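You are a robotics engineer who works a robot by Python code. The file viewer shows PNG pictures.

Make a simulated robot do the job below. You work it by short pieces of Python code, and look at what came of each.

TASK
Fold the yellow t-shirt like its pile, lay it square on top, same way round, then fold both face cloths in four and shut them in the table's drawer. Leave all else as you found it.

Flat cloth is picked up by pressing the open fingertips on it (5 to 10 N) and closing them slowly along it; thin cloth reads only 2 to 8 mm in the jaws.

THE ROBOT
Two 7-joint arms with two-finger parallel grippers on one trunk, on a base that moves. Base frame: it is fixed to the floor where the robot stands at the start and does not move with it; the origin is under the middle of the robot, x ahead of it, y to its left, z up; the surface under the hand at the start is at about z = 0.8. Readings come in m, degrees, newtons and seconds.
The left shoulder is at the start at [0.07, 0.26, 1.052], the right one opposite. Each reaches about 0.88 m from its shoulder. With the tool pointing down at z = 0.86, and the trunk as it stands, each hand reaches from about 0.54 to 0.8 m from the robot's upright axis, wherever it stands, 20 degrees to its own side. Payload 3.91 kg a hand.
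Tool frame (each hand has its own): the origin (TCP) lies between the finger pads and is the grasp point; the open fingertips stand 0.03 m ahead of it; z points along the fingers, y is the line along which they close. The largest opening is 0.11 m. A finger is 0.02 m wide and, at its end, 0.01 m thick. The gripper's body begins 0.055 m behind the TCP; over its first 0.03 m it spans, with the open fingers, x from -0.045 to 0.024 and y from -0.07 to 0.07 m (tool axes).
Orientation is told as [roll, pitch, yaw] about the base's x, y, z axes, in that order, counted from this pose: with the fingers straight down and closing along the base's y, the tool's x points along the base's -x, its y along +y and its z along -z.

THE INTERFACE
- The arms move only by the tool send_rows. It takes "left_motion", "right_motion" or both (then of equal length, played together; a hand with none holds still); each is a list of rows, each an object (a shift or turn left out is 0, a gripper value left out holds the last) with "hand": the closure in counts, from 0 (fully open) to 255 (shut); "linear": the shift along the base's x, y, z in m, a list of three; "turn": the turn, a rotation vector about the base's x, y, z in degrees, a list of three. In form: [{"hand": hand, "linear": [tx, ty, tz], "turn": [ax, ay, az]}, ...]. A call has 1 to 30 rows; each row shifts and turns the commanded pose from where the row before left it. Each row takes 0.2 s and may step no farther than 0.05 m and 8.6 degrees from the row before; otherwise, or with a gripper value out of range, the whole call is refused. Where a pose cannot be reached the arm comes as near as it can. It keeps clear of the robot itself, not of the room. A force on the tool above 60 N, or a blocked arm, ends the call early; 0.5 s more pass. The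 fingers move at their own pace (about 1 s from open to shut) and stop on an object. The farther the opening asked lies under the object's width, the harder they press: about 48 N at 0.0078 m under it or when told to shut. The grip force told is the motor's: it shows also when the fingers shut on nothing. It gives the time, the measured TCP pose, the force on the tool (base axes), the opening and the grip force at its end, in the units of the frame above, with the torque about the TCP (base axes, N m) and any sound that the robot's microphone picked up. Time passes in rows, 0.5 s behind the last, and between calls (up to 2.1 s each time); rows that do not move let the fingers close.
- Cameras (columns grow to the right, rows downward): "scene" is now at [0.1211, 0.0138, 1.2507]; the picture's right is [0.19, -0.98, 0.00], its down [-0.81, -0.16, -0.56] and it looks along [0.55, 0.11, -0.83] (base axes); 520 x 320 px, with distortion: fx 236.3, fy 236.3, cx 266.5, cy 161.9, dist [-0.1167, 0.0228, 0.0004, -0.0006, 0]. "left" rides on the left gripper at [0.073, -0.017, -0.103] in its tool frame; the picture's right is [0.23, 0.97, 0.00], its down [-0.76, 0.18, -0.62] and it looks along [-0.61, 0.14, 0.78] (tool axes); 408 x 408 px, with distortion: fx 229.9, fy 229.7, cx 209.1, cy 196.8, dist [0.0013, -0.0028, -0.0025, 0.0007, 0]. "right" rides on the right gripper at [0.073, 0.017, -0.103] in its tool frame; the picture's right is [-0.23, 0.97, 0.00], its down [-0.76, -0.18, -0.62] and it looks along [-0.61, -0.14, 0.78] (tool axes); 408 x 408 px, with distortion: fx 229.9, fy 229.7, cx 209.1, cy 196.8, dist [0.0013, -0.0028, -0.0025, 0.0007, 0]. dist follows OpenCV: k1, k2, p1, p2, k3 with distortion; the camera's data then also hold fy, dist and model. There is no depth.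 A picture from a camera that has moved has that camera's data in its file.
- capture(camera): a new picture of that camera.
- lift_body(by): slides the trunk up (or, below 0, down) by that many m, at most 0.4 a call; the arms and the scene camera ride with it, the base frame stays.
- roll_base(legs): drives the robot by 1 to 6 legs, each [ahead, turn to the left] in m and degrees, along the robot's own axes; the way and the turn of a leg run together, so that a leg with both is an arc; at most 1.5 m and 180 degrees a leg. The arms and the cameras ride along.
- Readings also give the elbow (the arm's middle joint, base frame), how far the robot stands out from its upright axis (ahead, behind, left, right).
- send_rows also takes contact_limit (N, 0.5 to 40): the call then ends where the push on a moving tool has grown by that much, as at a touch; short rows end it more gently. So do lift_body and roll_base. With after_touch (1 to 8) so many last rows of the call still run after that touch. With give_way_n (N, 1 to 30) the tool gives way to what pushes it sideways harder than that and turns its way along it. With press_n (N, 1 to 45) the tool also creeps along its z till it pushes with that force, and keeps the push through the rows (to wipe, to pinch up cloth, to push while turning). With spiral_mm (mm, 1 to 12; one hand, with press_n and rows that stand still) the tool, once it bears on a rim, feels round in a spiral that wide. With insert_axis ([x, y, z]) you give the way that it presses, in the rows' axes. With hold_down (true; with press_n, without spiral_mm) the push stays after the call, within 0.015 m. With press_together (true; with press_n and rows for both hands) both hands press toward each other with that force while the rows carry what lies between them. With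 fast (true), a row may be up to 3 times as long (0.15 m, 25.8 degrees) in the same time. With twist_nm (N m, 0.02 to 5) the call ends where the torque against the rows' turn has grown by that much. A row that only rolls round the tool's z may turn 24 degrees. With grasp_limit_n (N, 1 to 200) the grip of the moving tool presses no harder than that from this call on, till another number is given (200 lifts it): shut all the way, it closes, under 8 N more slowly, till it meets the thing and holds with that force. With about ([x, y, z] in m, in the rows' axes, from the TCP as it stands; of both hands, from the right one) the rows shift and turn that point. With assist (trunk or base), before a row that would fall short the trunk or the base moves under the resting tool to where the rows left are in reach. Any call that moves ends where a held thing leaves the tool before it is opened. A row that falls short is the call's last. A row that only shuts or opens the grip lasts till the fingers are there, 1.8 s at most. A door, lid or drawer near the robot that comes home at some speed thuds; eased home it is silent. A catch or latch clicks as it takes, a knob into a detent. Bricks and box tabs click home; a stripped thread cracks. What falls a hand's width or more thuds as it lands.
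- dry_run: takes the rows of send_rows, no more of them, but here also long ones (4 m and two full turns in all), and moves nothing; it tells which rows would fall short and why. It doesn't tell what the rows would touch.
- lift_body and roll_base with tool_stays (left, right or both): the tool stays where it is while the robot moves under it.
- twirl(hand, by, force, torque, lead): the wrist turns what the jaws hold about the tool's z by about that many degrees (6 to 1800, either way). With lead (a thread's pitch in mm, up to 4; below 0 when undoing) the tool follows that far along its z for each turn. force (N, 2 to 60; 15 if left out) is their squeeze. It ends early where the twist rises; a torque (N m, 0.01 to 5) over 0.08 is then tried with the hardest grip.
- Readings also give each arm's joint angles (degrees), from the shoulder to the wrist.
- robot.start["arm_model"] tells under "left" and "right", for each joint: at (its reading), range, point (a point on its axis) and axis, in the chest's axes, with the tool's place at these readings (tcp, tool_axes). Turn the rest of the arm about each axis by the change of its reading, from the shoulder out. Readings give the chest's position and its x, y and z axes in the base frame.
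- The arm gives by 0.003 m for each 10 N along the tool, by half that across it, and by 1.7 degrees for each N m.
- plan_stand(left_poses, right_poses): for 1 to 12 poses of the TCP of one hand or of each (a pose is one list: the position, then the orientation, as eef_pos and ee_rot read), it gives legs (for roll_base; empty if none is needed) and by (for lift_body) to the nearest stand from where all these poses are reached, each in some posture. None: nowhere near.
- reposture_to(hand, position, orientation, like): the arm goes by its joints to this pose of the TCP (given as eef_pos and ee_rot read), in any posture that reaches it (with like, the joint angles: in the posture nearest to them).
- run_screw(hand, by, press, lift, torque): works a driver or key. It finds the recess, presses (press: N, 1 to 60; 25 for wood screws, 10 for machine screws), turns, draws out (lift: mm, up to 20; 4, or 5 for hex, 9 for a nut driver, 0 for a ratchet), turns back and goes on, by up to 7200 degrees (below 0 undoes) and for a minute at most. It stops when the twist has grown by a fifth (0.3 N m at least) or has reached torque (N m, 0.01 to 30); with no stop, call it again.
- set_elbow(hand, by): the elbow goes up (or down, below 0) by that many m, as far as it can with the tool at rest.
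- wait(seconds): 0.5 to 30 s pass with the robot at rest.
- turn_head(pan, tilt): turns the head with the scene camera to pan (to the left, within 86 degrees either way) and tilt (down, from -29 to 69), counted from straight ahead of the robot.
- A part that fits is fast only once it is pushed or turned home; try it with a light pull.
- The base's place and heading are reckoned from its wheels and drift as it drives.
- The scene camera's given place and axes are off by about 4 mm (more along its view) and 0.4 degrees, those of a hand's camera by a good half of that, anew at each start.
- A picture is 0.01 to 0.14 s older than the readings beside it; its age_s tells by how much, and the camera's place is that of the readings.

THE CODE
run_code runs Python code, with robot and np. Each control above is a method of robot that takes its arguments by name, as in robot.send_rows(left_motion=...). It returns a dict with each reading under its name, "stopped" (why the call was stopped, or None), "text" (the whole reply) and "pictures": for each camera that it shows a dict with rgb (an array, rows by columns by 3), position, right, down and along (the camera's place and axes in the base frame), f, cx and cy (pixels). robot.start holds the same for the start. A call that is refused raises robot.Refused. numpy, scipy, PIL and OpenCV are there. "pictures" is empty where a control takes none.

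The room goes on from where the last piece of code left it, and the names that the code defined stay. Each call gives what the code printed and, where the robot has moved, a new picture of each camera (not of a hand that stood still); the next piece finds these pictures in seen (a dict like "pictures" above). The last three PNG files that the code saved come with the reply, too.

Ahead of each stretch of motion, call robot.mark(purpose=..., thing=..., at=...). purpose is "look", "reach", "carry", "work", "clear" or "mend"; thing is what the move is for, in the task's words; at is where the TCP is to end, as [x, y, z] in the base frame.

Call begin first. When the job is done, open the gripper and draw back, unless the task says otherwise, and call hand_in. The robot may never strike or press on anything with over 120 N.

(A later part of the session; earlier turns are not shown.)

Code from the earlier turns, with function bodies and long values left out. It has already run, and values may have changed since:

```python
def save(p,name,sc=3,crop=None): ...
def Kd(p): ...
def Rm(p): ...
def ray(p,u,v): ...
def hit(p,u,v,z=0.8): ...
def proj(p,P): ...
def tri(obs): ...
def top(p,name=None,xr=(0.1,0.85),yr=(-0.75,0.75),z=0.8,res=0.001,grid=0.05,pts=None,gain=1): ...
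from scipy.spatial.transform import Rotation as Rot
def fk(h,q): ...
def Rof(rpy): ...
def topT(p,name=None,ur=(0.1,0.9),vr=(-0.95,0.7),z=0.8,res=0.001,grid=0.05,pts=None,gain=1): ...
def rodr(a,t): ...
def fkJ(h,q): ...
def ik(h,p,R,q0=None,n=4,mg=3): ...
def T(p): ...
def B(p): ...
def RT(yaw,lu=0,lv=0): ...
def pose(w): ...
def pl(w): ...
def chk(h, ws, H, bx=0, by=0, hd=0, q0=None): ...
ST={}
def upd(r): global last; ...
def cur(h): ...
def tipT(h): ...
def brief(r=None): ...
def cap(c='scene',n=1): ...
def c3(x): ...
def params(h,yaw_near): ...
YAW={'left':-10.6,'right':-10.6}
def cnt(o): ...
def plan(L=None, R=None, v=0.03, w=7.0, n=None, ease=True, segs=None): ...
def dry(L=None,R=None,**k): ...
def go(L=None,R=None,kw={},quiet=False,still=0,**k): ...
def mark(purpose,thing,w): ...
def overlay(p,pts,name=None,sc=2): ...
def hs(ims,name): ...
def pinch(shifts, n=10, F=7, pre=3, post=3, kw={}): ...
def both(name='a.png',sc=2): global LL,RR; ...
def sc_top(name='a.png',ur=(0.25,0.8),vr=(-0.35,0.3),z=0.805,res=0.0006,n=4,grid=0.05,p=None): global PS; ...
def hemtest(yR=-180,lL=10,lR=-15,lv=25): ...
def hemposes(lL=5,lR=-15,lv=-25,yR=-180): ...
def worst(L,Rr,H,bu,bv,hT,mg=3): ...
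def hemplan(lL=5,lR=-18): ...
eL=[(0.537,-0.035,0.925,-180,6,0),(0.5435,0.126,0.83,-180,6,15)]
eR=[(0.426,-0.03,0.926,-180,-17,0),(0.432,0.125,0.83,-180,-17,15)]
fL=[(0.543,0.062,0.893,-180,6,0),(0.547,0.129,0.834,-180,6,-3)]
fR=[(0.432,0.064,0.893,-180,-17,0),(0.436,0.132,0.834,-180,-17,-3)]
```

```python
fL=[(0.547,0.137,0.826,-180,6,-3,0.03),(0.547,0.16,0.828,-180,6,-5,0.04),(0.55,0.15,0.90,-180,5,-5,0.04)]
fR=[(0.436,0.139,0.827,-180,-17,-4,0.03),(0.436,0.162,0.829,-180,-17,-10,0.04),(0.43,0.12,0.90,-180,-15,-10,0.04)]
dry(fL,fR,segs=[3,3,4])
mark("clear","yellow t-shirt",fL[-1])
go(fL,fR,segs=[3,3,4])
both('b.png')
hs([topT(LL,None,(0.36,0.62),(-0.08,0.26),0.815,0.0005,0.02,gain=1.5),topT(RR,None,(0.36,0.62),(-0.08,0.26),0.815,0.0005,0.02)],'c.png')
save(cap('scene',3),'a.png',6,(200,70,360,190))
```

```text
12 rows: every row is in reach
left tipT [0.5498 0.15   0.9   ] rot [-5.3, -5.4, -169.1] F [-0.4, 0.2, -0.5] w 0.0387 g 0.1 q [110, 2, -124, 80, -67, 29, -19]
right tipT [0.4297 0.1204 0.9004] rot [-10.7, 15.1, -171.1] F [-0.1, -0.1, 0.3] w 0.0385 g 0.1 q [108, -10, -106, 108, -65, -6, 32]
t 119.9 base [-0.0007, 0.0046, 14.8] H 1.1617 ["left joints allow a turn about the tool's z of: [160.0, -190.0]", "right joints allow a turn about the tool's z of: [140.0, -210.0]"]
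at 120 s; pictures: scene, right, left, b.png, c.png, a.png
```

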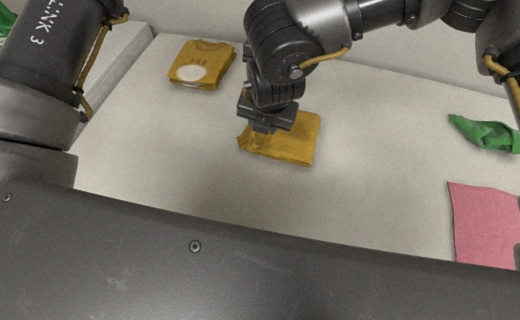

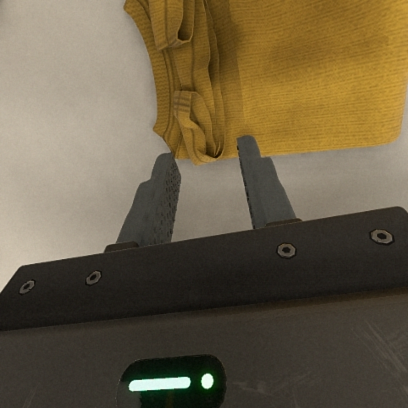

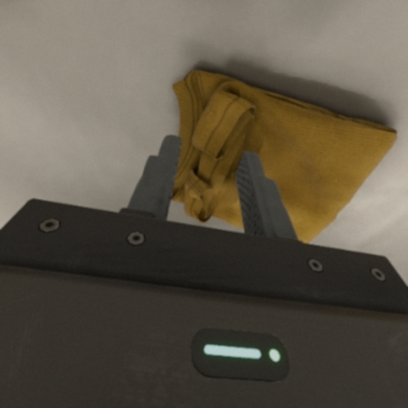

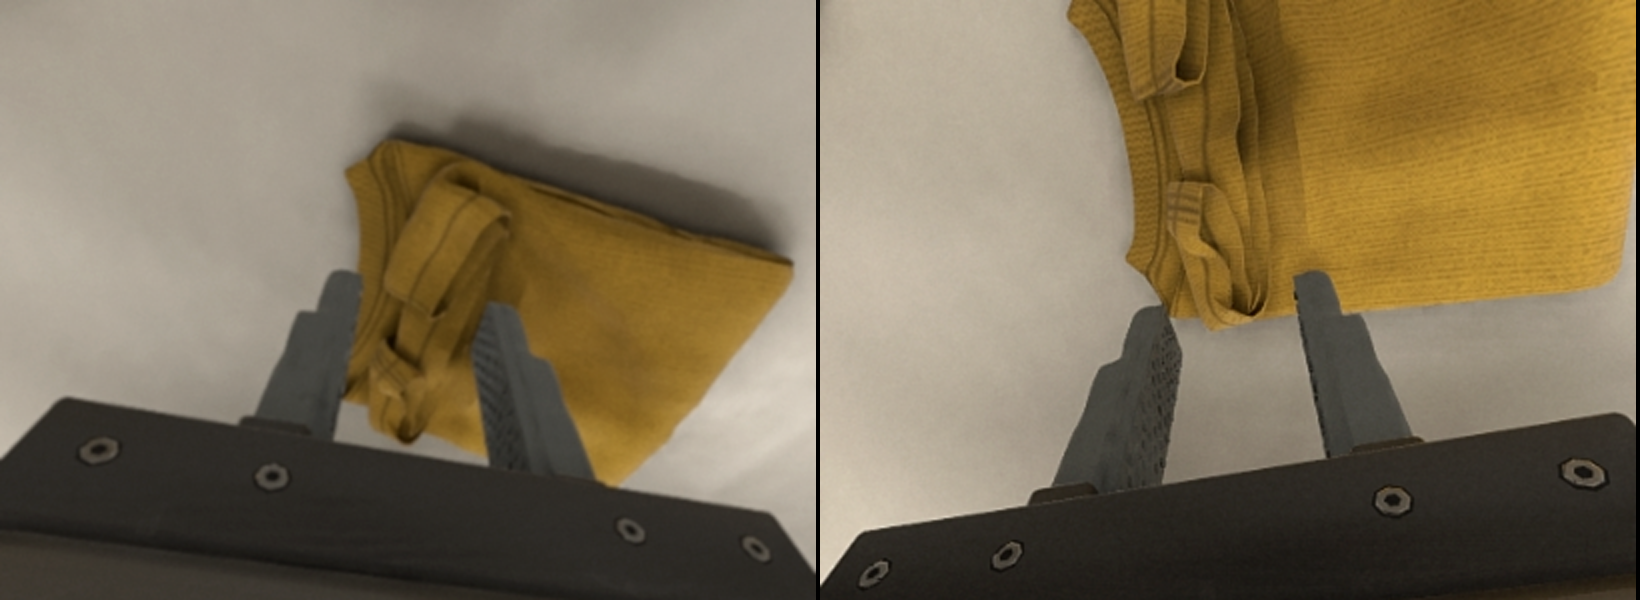

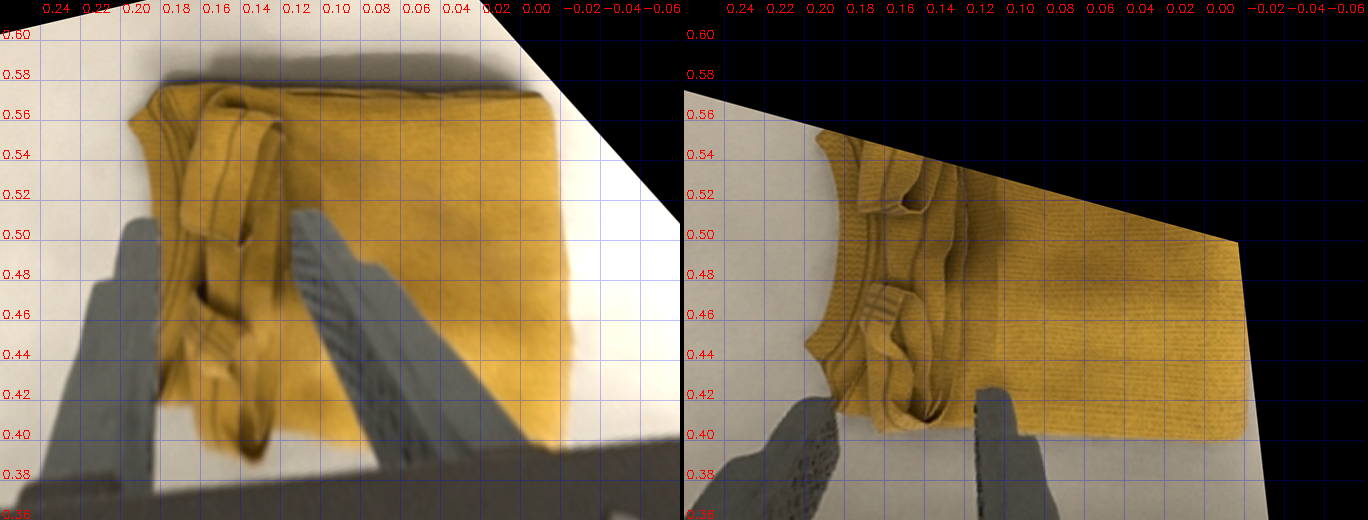

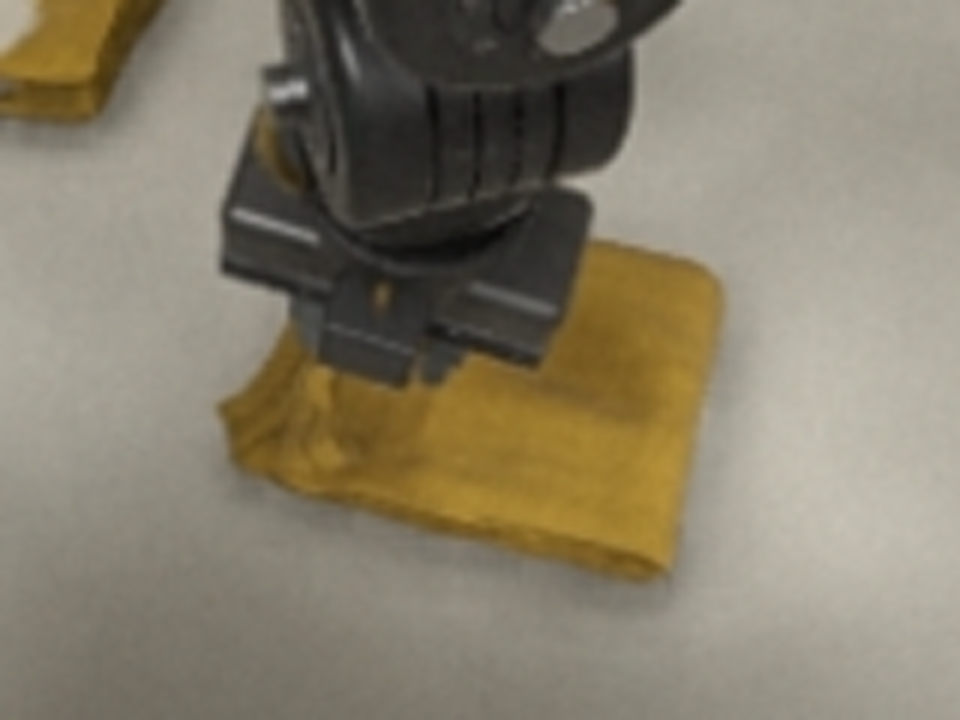

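```python
fL=[(0.543,0.098,0.85,-180,6,-4,0.0),(0.543,0.10,0.826,-180,6,-4),(0.545,0.135,0.823,-180,6,-6),(0.546,0.185,0.821,-180,6,-10),(0.55,0.19,0.88,-180,6,-10)]
fR=[(0.440,0.10,0.85,-180,-17,-6,0.0),(0.44,0.102,0.827,-180,-17,-6),(0.441,0.137,0.824,-180,-17,-10),(0.442,0.187,0.822,-180,-17,-17),(0.435,0.18,0.88,-180,-17,-17)]
dry(fL,fR,segs=[3,2,3,4,3])
mark("work","yellow t-shirt's hem",fL[-2])
go(fL,fR,segs=[3,2,3,4,3])
both('b.png')
hs([topT(LL,None,(0.36,0.62),(-0.08,0.26),0.815,0.0005,0.02,gain=1.5),topT(RR,None,(0.36,0.62),(-0.08,0.26),0.815,0.0005,0.02)],'c.png')
save(cap('scene',3),'a.png',6,(200,70,360,190))
```

```text
17 rows: every row is in reach
left tipT [0.5502 0.1897 0.8804] rot [-9.6, -5.5, -169.1] F [-0.8, 0.2, -0.5] w 0.0 g 34.5 q [109, 3, -127, 81, -68, 26, -21]
right tipT [0.4347 0.1796 0.88  ] rot [-17.4, 16.6, -172.0] F [0.2, -0.2, 0.2] w 0.0 g 33.6 q [104, -14, -108, 101, -59, -12, 29]
t 123.9 base [-0.0007, 0.0046, 14.8] H 1.1618 ["left joints allow a turn about the tool's z of: [160.0, -200.0]", "right joints allow a turn about the tool's z of: [150.0, -130.0]"]
at 124 s; pictures: scene, right, left, b.png, c.png, a.png
```

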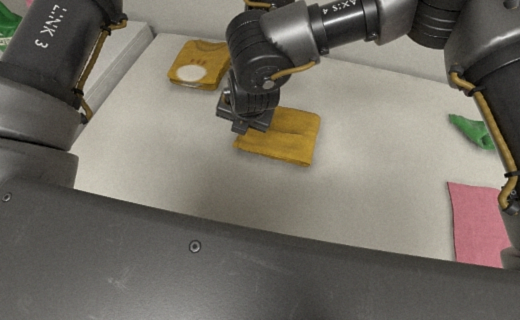

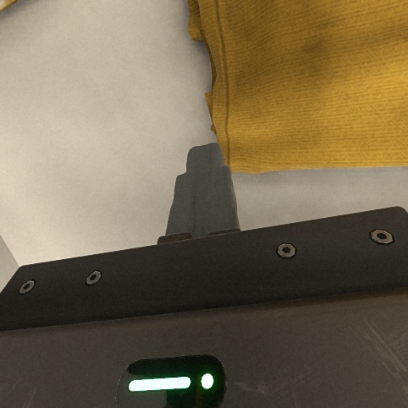

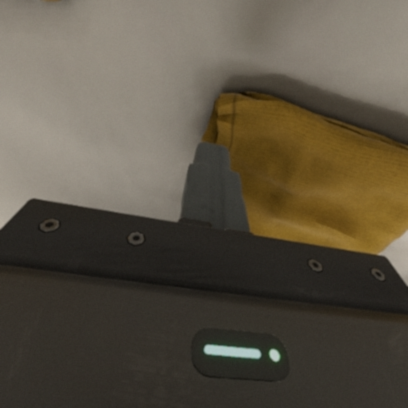

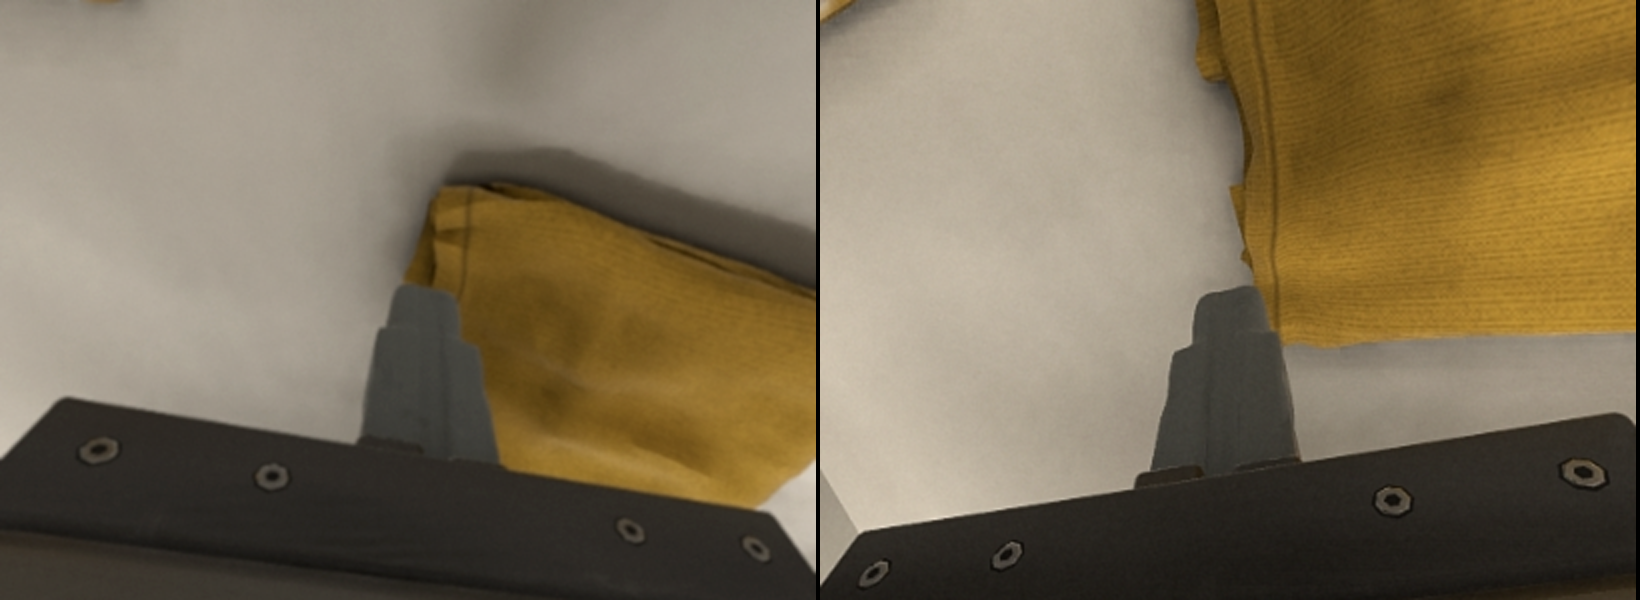

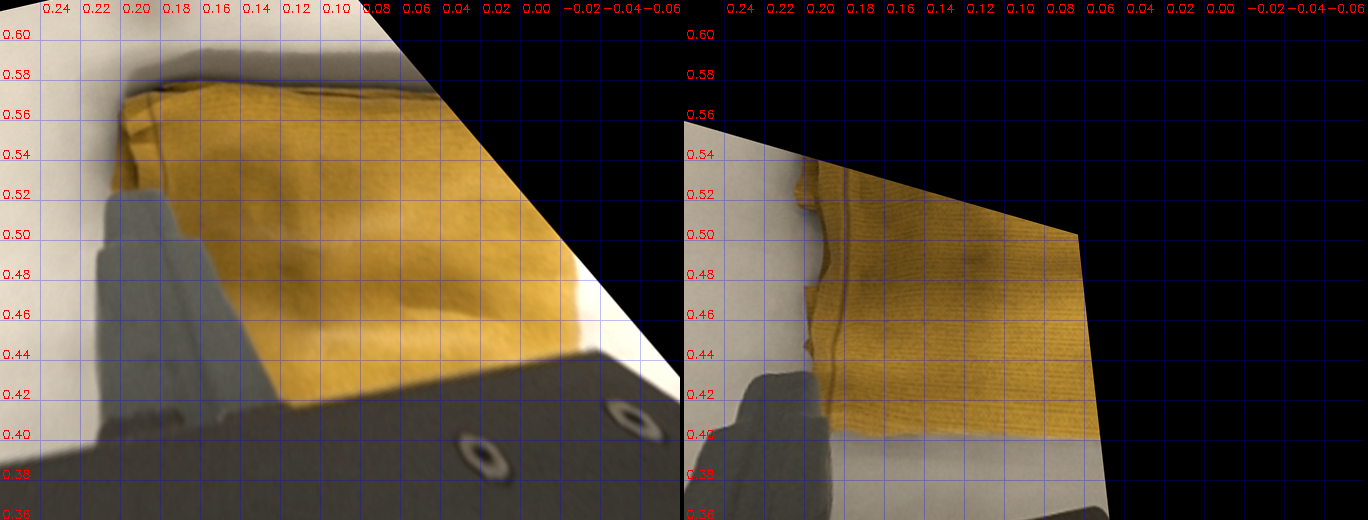

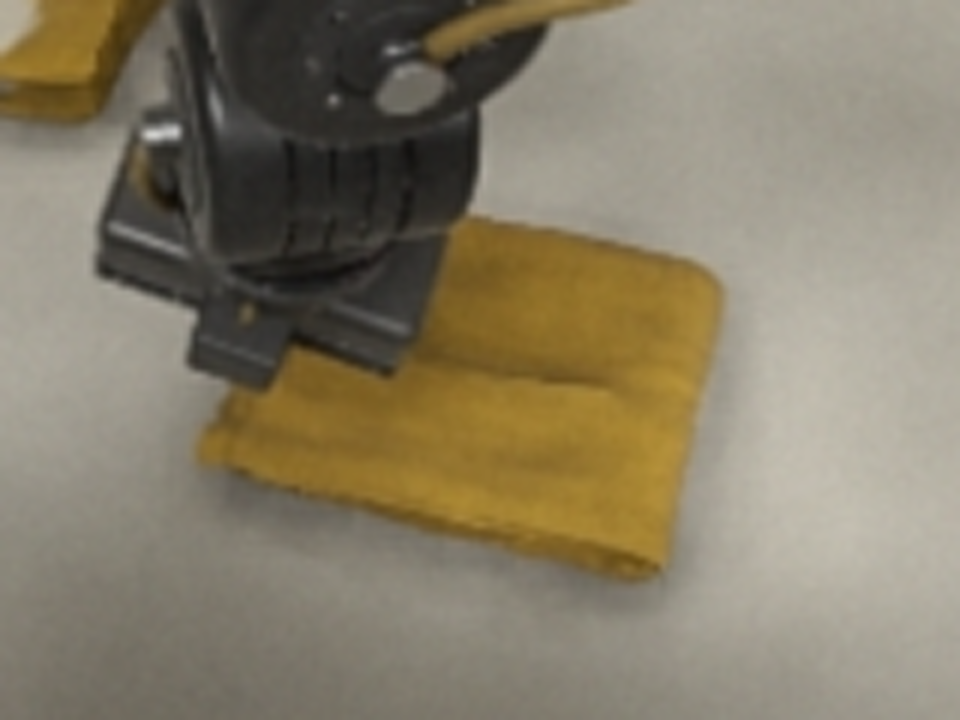

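```python
gL=(0.556,0.0,0.86,-180,4,-12,0.045); gR=(0.423,-0.003,0.86,-180,-13,-12,0.045)
for hT in [-15,-10,-5]: print(hT,chk('left',[gL,gL[:2]+(0.805,)+gL[3:]],1.162,0,0,hT+10.6,ST['left_joint angles']),chk('right',[gR,gR[:2]+(0.805,)+gR[3:]],1.162,0,0,hT+10.6,ST['right_joint angles']))
mark("reach","yellow t-shirt",gL)
upd(robot.roll_base(legs=[[0,-16]])); YAW['left']-=16; YAW['right']-=16; brief()
t=dry([gL,gL[:2]+(0.805,)],[gR,gR[:2]+(0.805,)])
if 'every row' in t: go([gL],[gR])
both('b.png')
hs([topT(LL,None,(0.36,0.62),(-0.08,0.2),0.815,0.0004,0.02,gain=1.5),topT(RR,None,(0.36,0.62),(-0.08,0.2),0.815,0.0004,0.02)],'c.png')
sc_top(ur=(0.3,0.7),vr=(-0.15,0.3),z=0.812,grid=0.025);
```

```text
-15 [(0, [105, 4, -123, 83, -71, 23, 0]), (0, [99, 3, -126, 80, -68, 19, 0])] [(0, [104, -9, -110, 108, -55, -9, 11]), (0, [97, -10, -115, 105, -52, -14, 8])]
-10 [(0, [105, -2, -124, 76, -72, 26, -4]), (0, [99, -3, -126, 72, -68, 22, -4])] [(0, [104, -4, -110, 113, -56, -11, 16]), (0, [97, -6, -115, 110, -54, -17, 12])]
-5 [(0, [104, -10, -126, 67, -72, 29, -10]), (0, [98, -12, -128, 64, -69, 26, -9])] [(0, [104, 0, -111, 118, -58, -13, 21]), (0, [97, -1, -115, 114, -55, -19, 17])]
left tipT [0.5813 0.026  0.8804] rot [-9.8, -5.6, 174.5] F [-0.4, 0.1, -0.3] w 0.0 g 35.1 q [109, 3, -127, 81, -68, 26, -21]
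right tipT [0.4681 0.0485 0.8798] rot [-17.4, 16.6, 171.6] F [0.1, -0.2, 0.3] w 0.0 g 33.9 q [104, -14, -108, 101, -59, -12, 29]
t 125.6 base [0.0019, -0.0003, -1.5] H 1.1618 []
7 rows: every row is in reach
left tipT [ 0.5563 -0.      0.86  ] rot [-12.1, -4.0, -168.9] F [-0.4, 0.5, -0.5] w 0.0447 g 0.1 q [105, 0, -123, 79, -72, 24, -2]
right tipT [ 0.423  -0.0027  0.8602] rot [-12.3, 12.8, -171.0] F [0.3, 0.3, 0.3] w 0.0447 g 0.0 q [103, -6, -109, 111, -56, -10, 14]
t 127.0 base [0.0019, -0.0003, -1.5] H 1.1618 ["left joints allow a turn about the tool's z of: [180.0, -180.0]", "right joints allow a turn about the tool's z of: [160.0, -190.0]"]
at 127 s; pictures: scene, right, left, b.png, c.png, a.png
```

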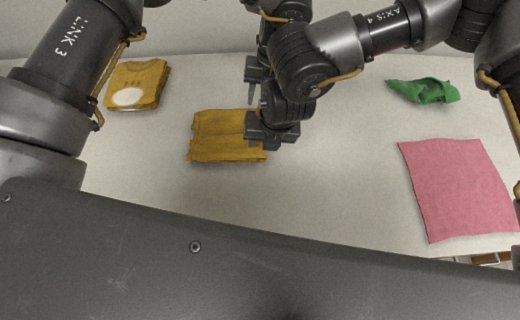

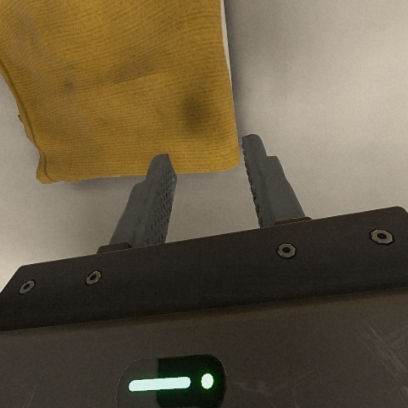

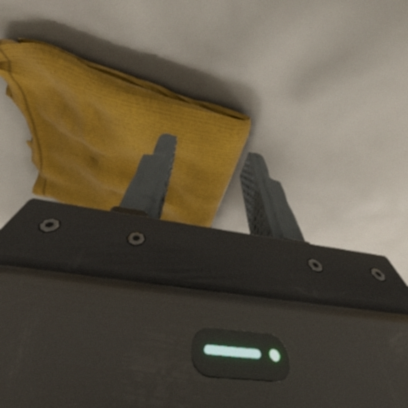

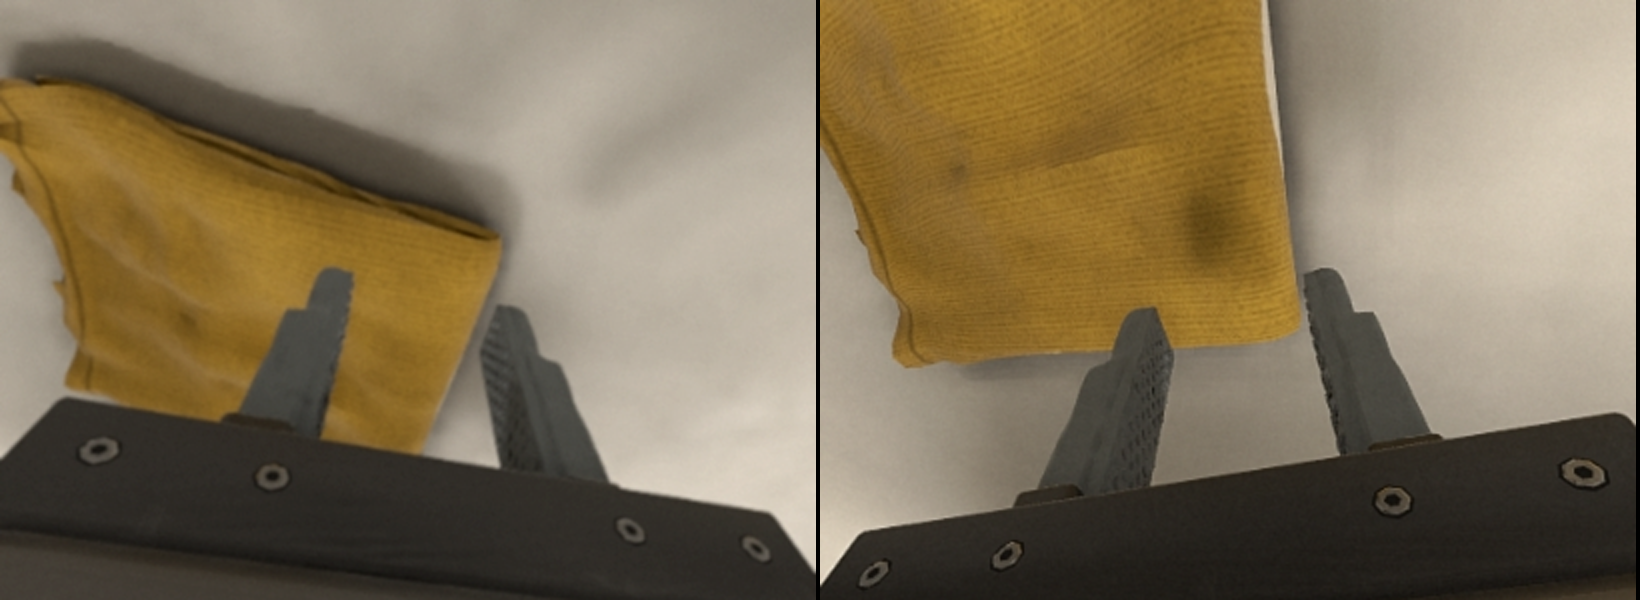

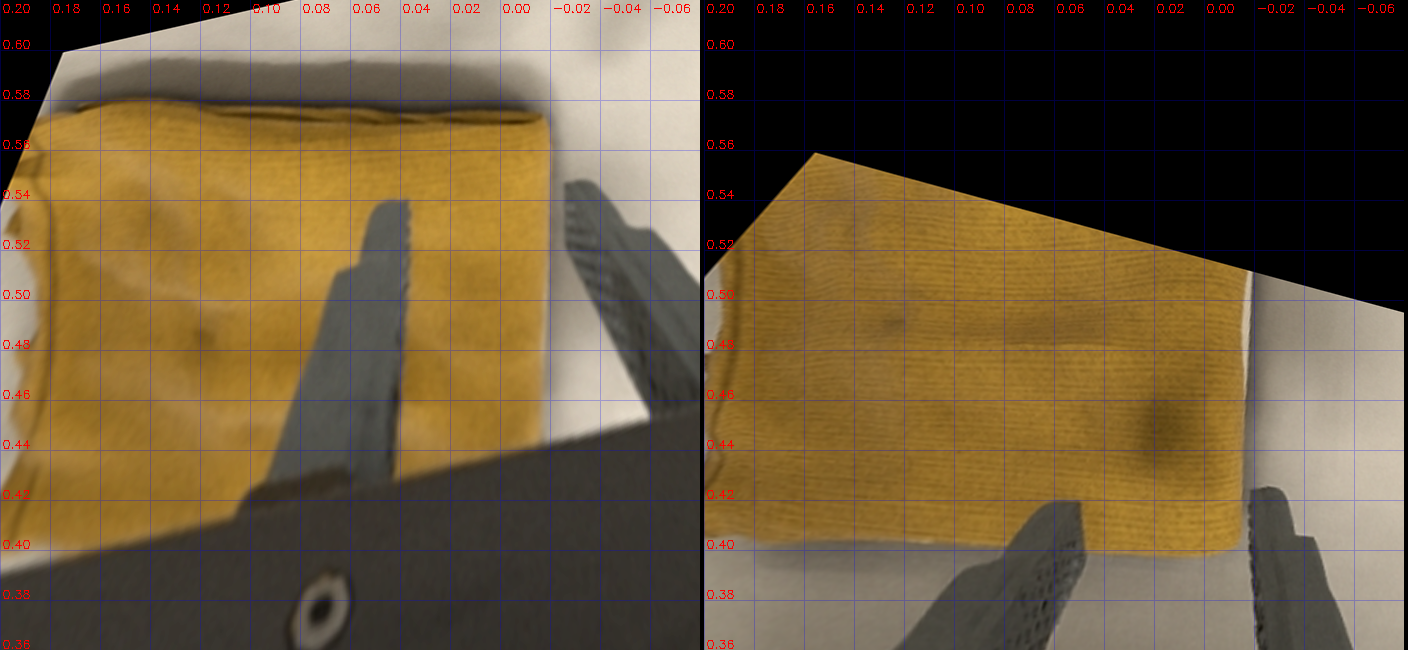

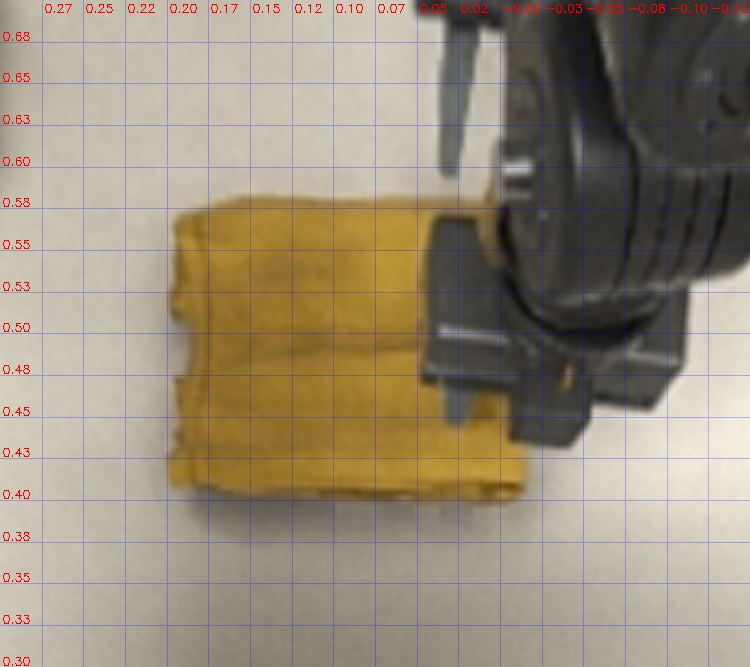

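```python
mark("reach","yellow t-shirt",(0.553,0.005,0.807,-180))
go([(0.554,-0.005,0.835,-180,4,-8,0.036),(0.554,-0.005,0.811)],[(0.422,-0.001,0.835,-180,-13,-8,0.036),(0.422,-0.001,0.812)],segs=[3,3],quiet=True)
r=upd(robot.send_rows(left_motion=[{}]*4,right_motion=[{}]*4,press_n=7)); brief()
both('c.png')
```

```text
left tipT [ 0.5533 -0.0034  0.8062] rot [-8.0, -3.7, -169.2] F [0.1, 0.7, 5.1] w 0.0339 g 0.9 q [99, 3, -123, 80, -67, 18, -1]
right tipT [ 4.224e-01 -3.000e-04  8.074e-01] rot [-8.2, 13.1, -170.1] F [0.1, -0.1, 3.8] w 0.0356 g 0.0 q [99, -11, -115, 106, -56, -13, 13]
t 130.7 base [0.0019, -0.0003, -1.5] H 1.1615 ["left joints allow a turn about the tool's z of: [180.0, -180.0]", "right joints allow a turn about the tool's z of: [160.0, -160.0]"]
at 131 s; pictures: scene, right, left, c.png
```

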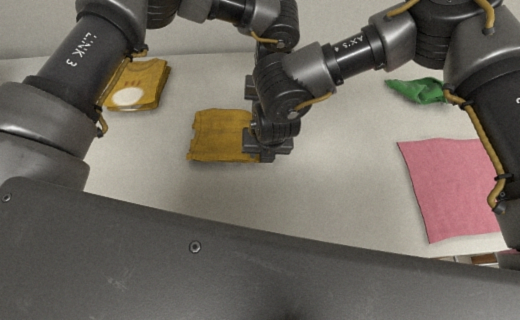

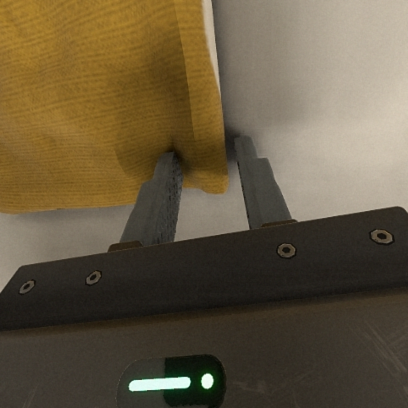

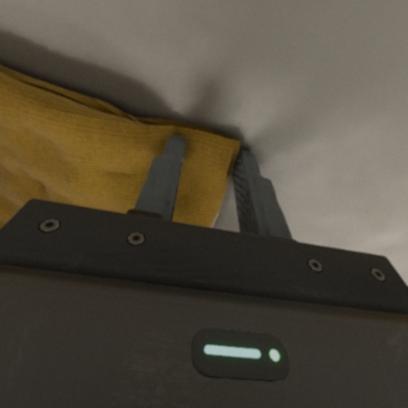

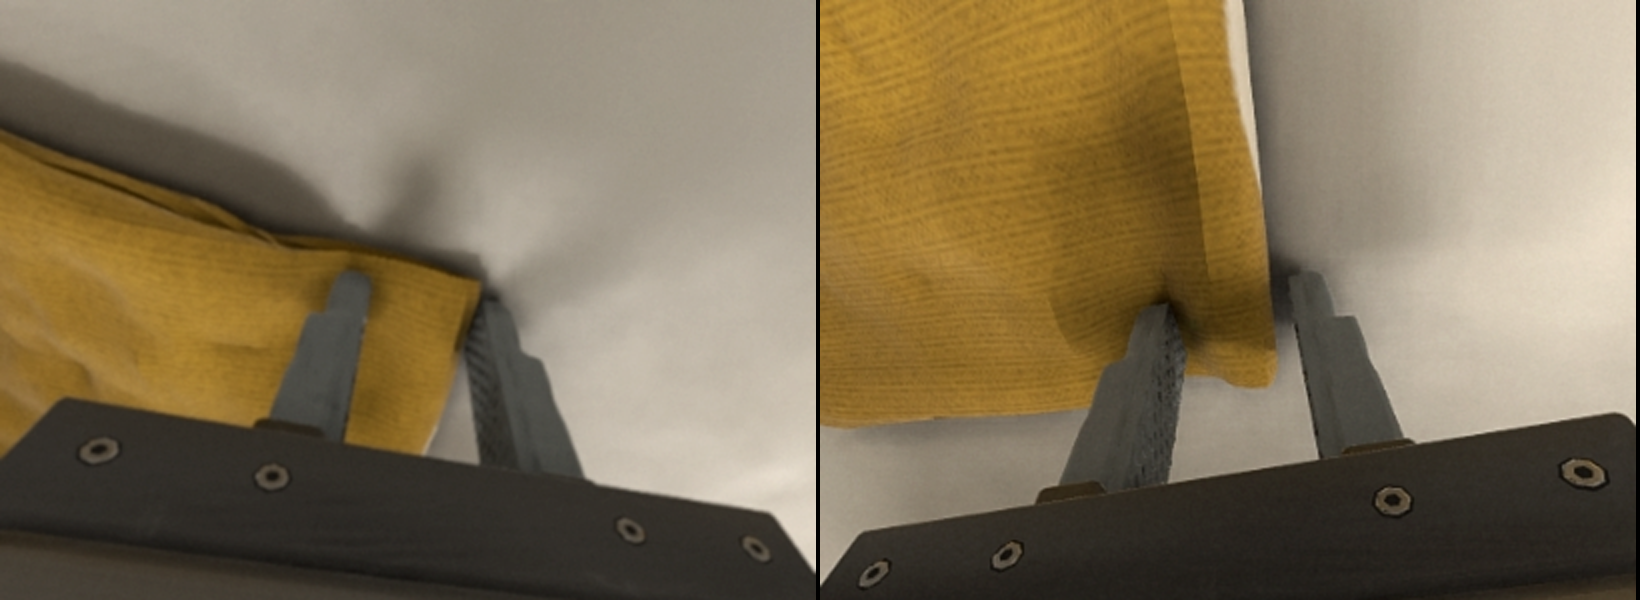

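```python
pinch({'left':(0,0.013),'right':(0,0.013)},n=9,pre=2,F=7,post=4)
both('b.png'); sc_top(ur=(0.3,0.7),vr=(-0.15,0.3),z=0.812,grid=0.025);
```

```text
left tipT [0.5525 0.0083 0.8069] rot [-7.9, -4.0, -169.3] F [-1.4, -1.4, 7.5] w 0.0068 g 16.8 q [99, 5, -123, 82, -67, 17, -2]
right tipT [0.4229 0.0119 0.8079] rot [-8.2, 13.4, -170.2] F [1.2, -1.5, 7.1] w 0.0073 g 22.6 q [99, -13, -115, 104, -57, -12, 13]
t 133.9 base [0.0019, -0.0003, -1.5] H 1.1616 ["left joints allow a turn about the tool's z of: [180.0, -180.0]", "right joints allow a turn about the tool's z of: [160.0, -140.0]"]
at 134 s; pictures: scene, right, left, b.png, a.png
```

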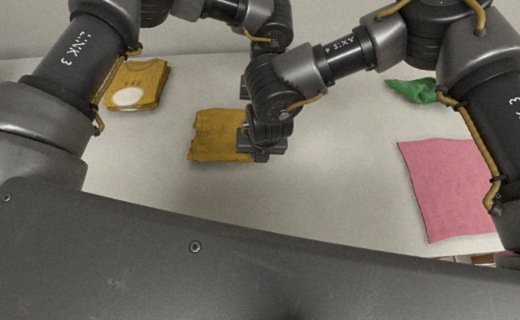

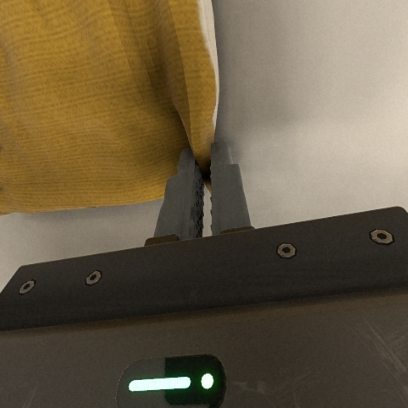

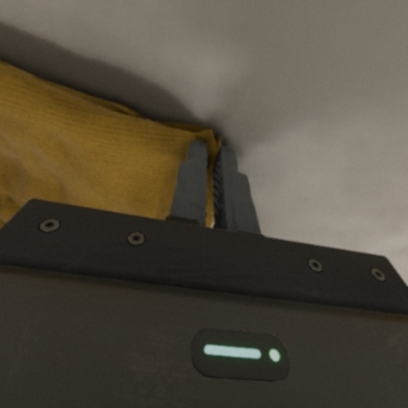

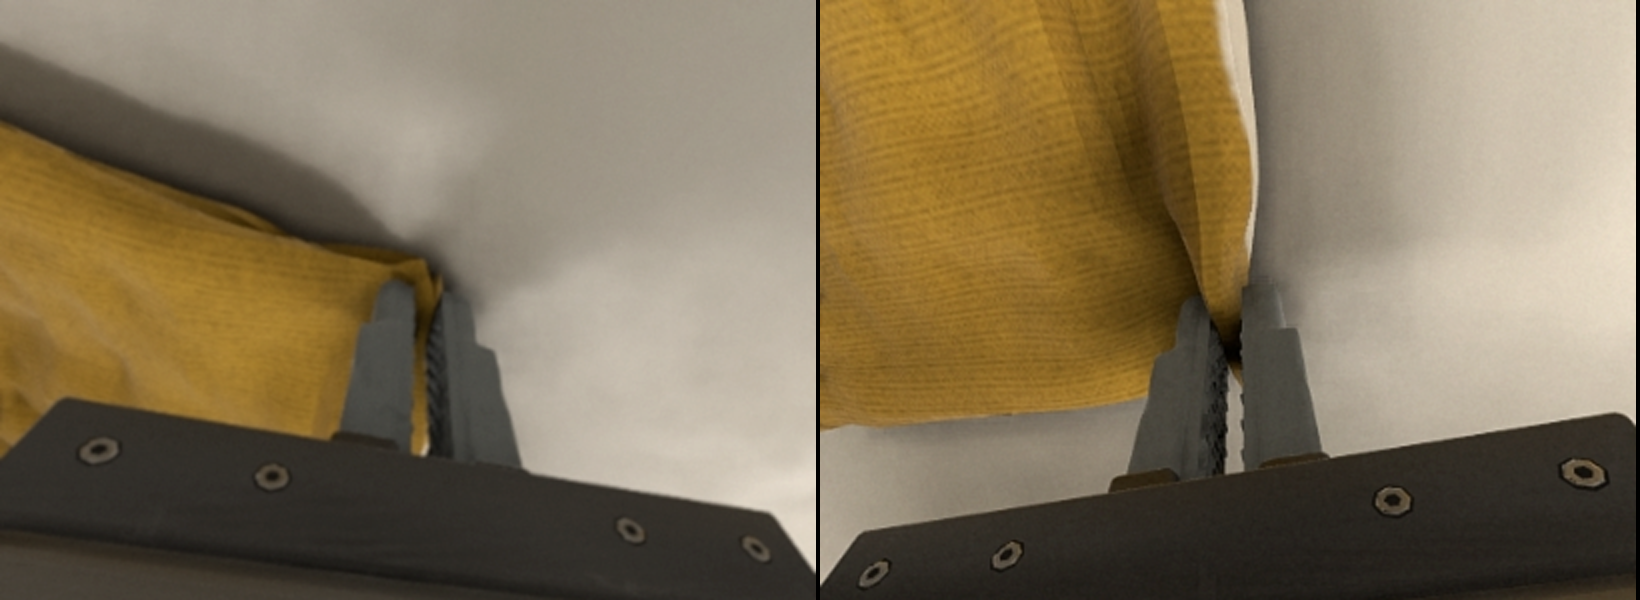

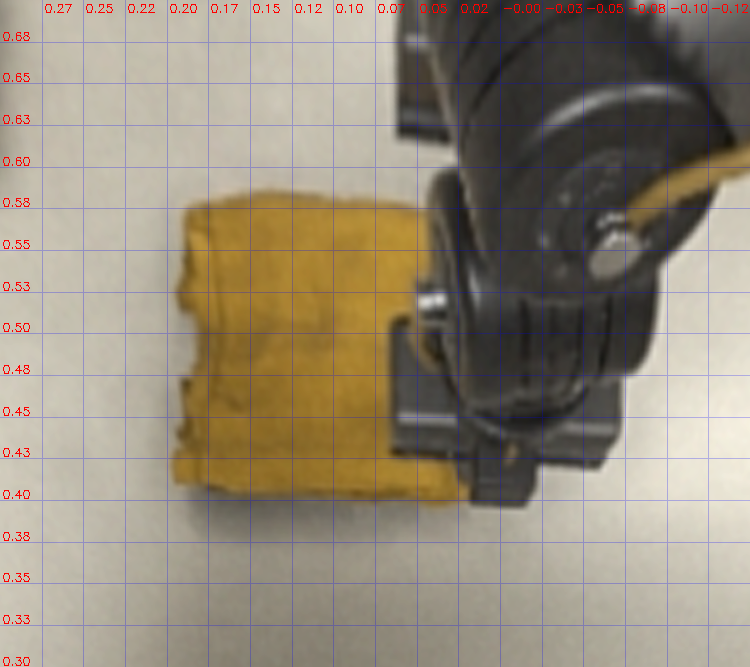

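```python
def toW(tip,M,yaw_near,op=None):
    zz=M[:,2]; ax=np.cross([0,0,1],zz); n=np.linalg.norm(ax); rv=ax/n*np.arctan2(n,zz[2]) if n>1e-9 else np.zeros(3)
    Y=Rot.from_rotvec(rv).as_matrix().T@M; yaw=np.degrees(np.arctan2(Y[1,0],Y[0,0])); yaw+=360*np.round((yaw_near-yaw)/360)
    return (tip[0],tip[1],tip[2],yaw,np.degrees(rv[1]),-np.degrees(rv[0]),op)
def E(ax,a): return Rot.from_euler(ax,a,degrees=True).as_matrix()
def pair(u,v,z,phi,beta,aL=4,aR=-13,d=0.13,op=None,y0=(-180,-180)):
    e=np.array([np.cos(np.radians(phi)),np.sin(np.radians(phi)),0]); c=np.array([u,v,z]); o=[]
    for sg,a,y in((1,aL,y0[0]),(-1,aR,y0[1])):
        M=E('z',phi)@E('x',-beta)@E('y',a)@E('z',y); o.append(toW(c+sg*d/2*e,M,y+phi,op))
    return o
def pairs(lst,**k):
    o=[pair(*x,**k) if not isinstance(x[-1],dict) else pair(*x[:-1],**{**k,**x[-1]}) for x in lst]; return [a for a,b in o],[b for a,b in o]
L,Rr=pairs([(0.4875,0.03,0.90,0,-4),(0.49,0.03,1.02,3,0),(0.505,-0.02,1.06,30,0),(0.52,-0.10,1.06,78,0)])
t=dry(L,Rr,v=0.025,w=5)
mark("carry","yellow t-shirt",L[-1])
L1,R1=L[:2],Rr[:2]
if 'every' in t:
    go(L1,R1,v=0.025,w=5)
    both('b.png'); save(cap('scene',3),'a.png',4,(120,0,400,220))
```

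```text
27 rows: every row is in reach
left tipT [0.5555 0.035  1.0166] rot [0.1, -4.0, -166.2] F [-0.7, 0.0, -0.5] w 0.0066 g 16.1 q [122, 16, -117, 92, -71, 34, 0]
right tipT [0.4255 0.0282 1.0173] rot [0.3, 12.6, -166.3] F [0.6, 0.3, 0.4] w 0.007 g 21.4 q [124, -15, -96, 99, -71, 17, 11]
t 137.0 base [0.0019, -0.0003, -1.5] H 1.1625 ["left joints allow a turn about the tool's z of: [180.0, -170.0]", "right joints allow a turn about the tool's z of: [160.0, -110.0]"]
at 138 s; pictures: scene, right, left, b.png, a.png
```

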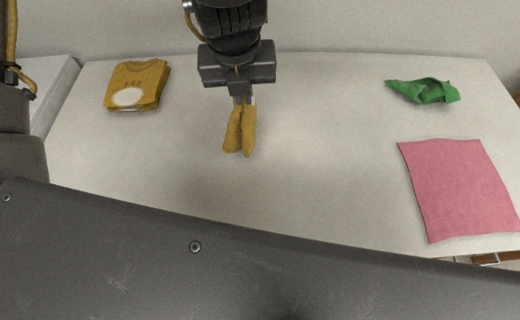

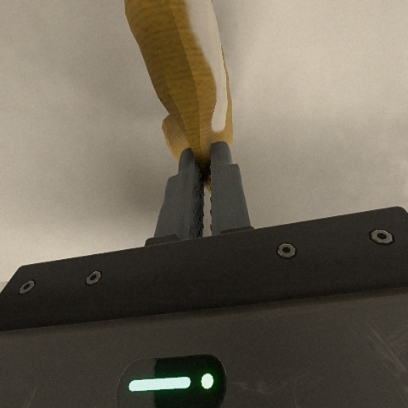

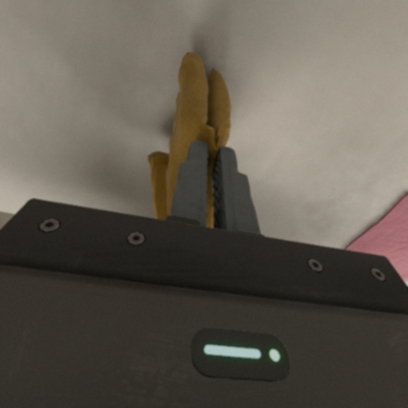

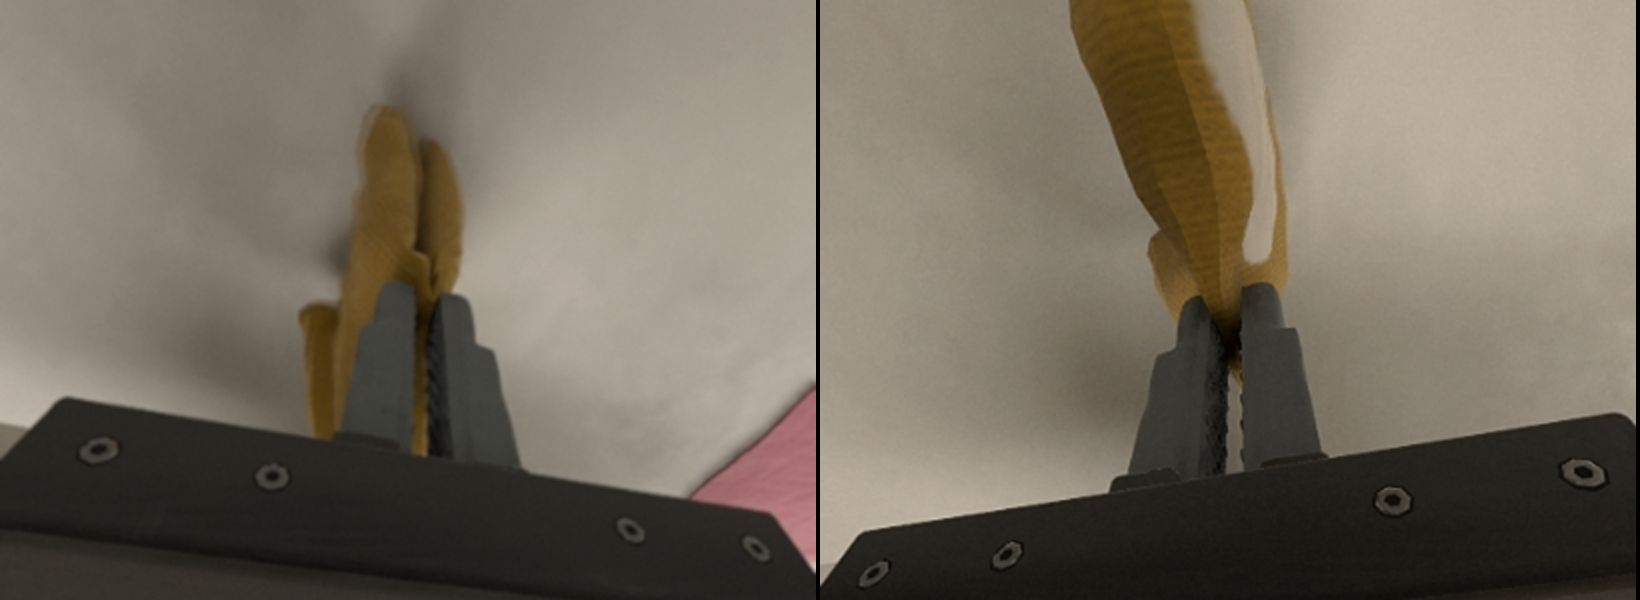

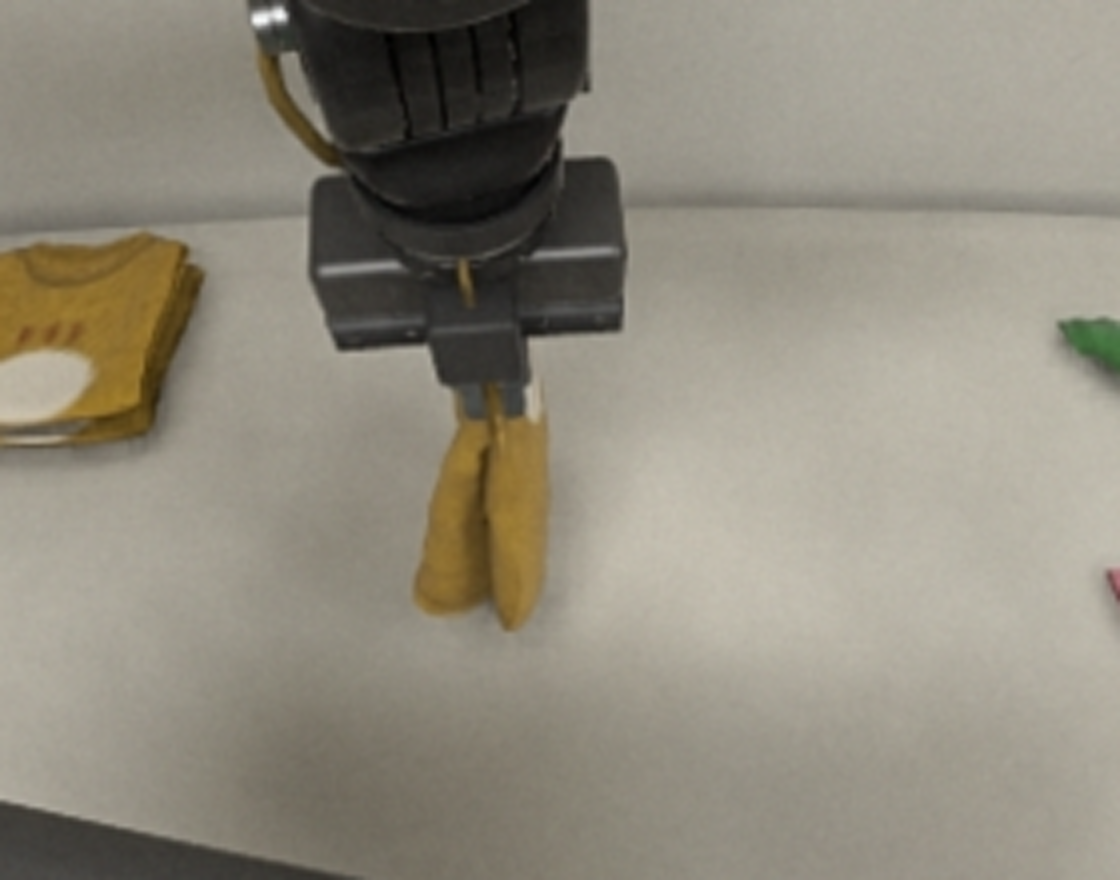

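```python
L,Rr=pairs([(0.505,-0.02,1.07,30,0),(0.52,-0.10,1.08,78,0)])
go(L,Rr,v=0.025,w=5)
save(cap('scene',3),'c.png',4,(120,0,400,220))
upd(robot.roll_base(legs=[[-0.24,0]])); brief()
upd(robot.turn_head(pan=55,tilt=55))
P5=cap('scene',3); save(P5,'a.png',3)
```

```text
left tipT [ 0.5336 -0.0372  1.08  ] rot [-0.2, -3.9, -91.7] F [-0.2, -0.3, -0.6] w 0.0059 g 12.6 q [128, 9, -112, 89, -70, 38, 80]
right tipT [ 0.5071 -0.1636  1.0801] rot [0.1, 13.2, -91.5] F [0.0, 0.4, 0.0] w 0.0068 g 20.5 q [127, 13, -112, 92, -59, 37, -93]
t 143.0 base [0.0019, -0.0003, -1.5] H 1.162 ["left joints allow a turn about the tool's z of: [270.0, -90.0]", "right joints allow a turn about the tool's z of: [270.0, -90.0]"]
left tipT [0.2992 0.0145 1.0788] rot [-0.3, -3.9, -91.6] F [-0.1, -0.2, -0.7] w 0.0059 g 12.7 q [128, 9, -112, 89, -70, 38, 80]
right tipT [ 0.2726 -0.1122  1.0788] rot [0.0, 13.2, -91.5] F [0.4, 0.3, -0.3] w 0.0068 g 20.0 q [127, 13, -112, 92, -59, 37, -93]
t 145.6 base [-0.2396, 0.0061, -1.4] H 1.1619 []
at 148 s; pictures: scene, right, left, c.png, a.png
```

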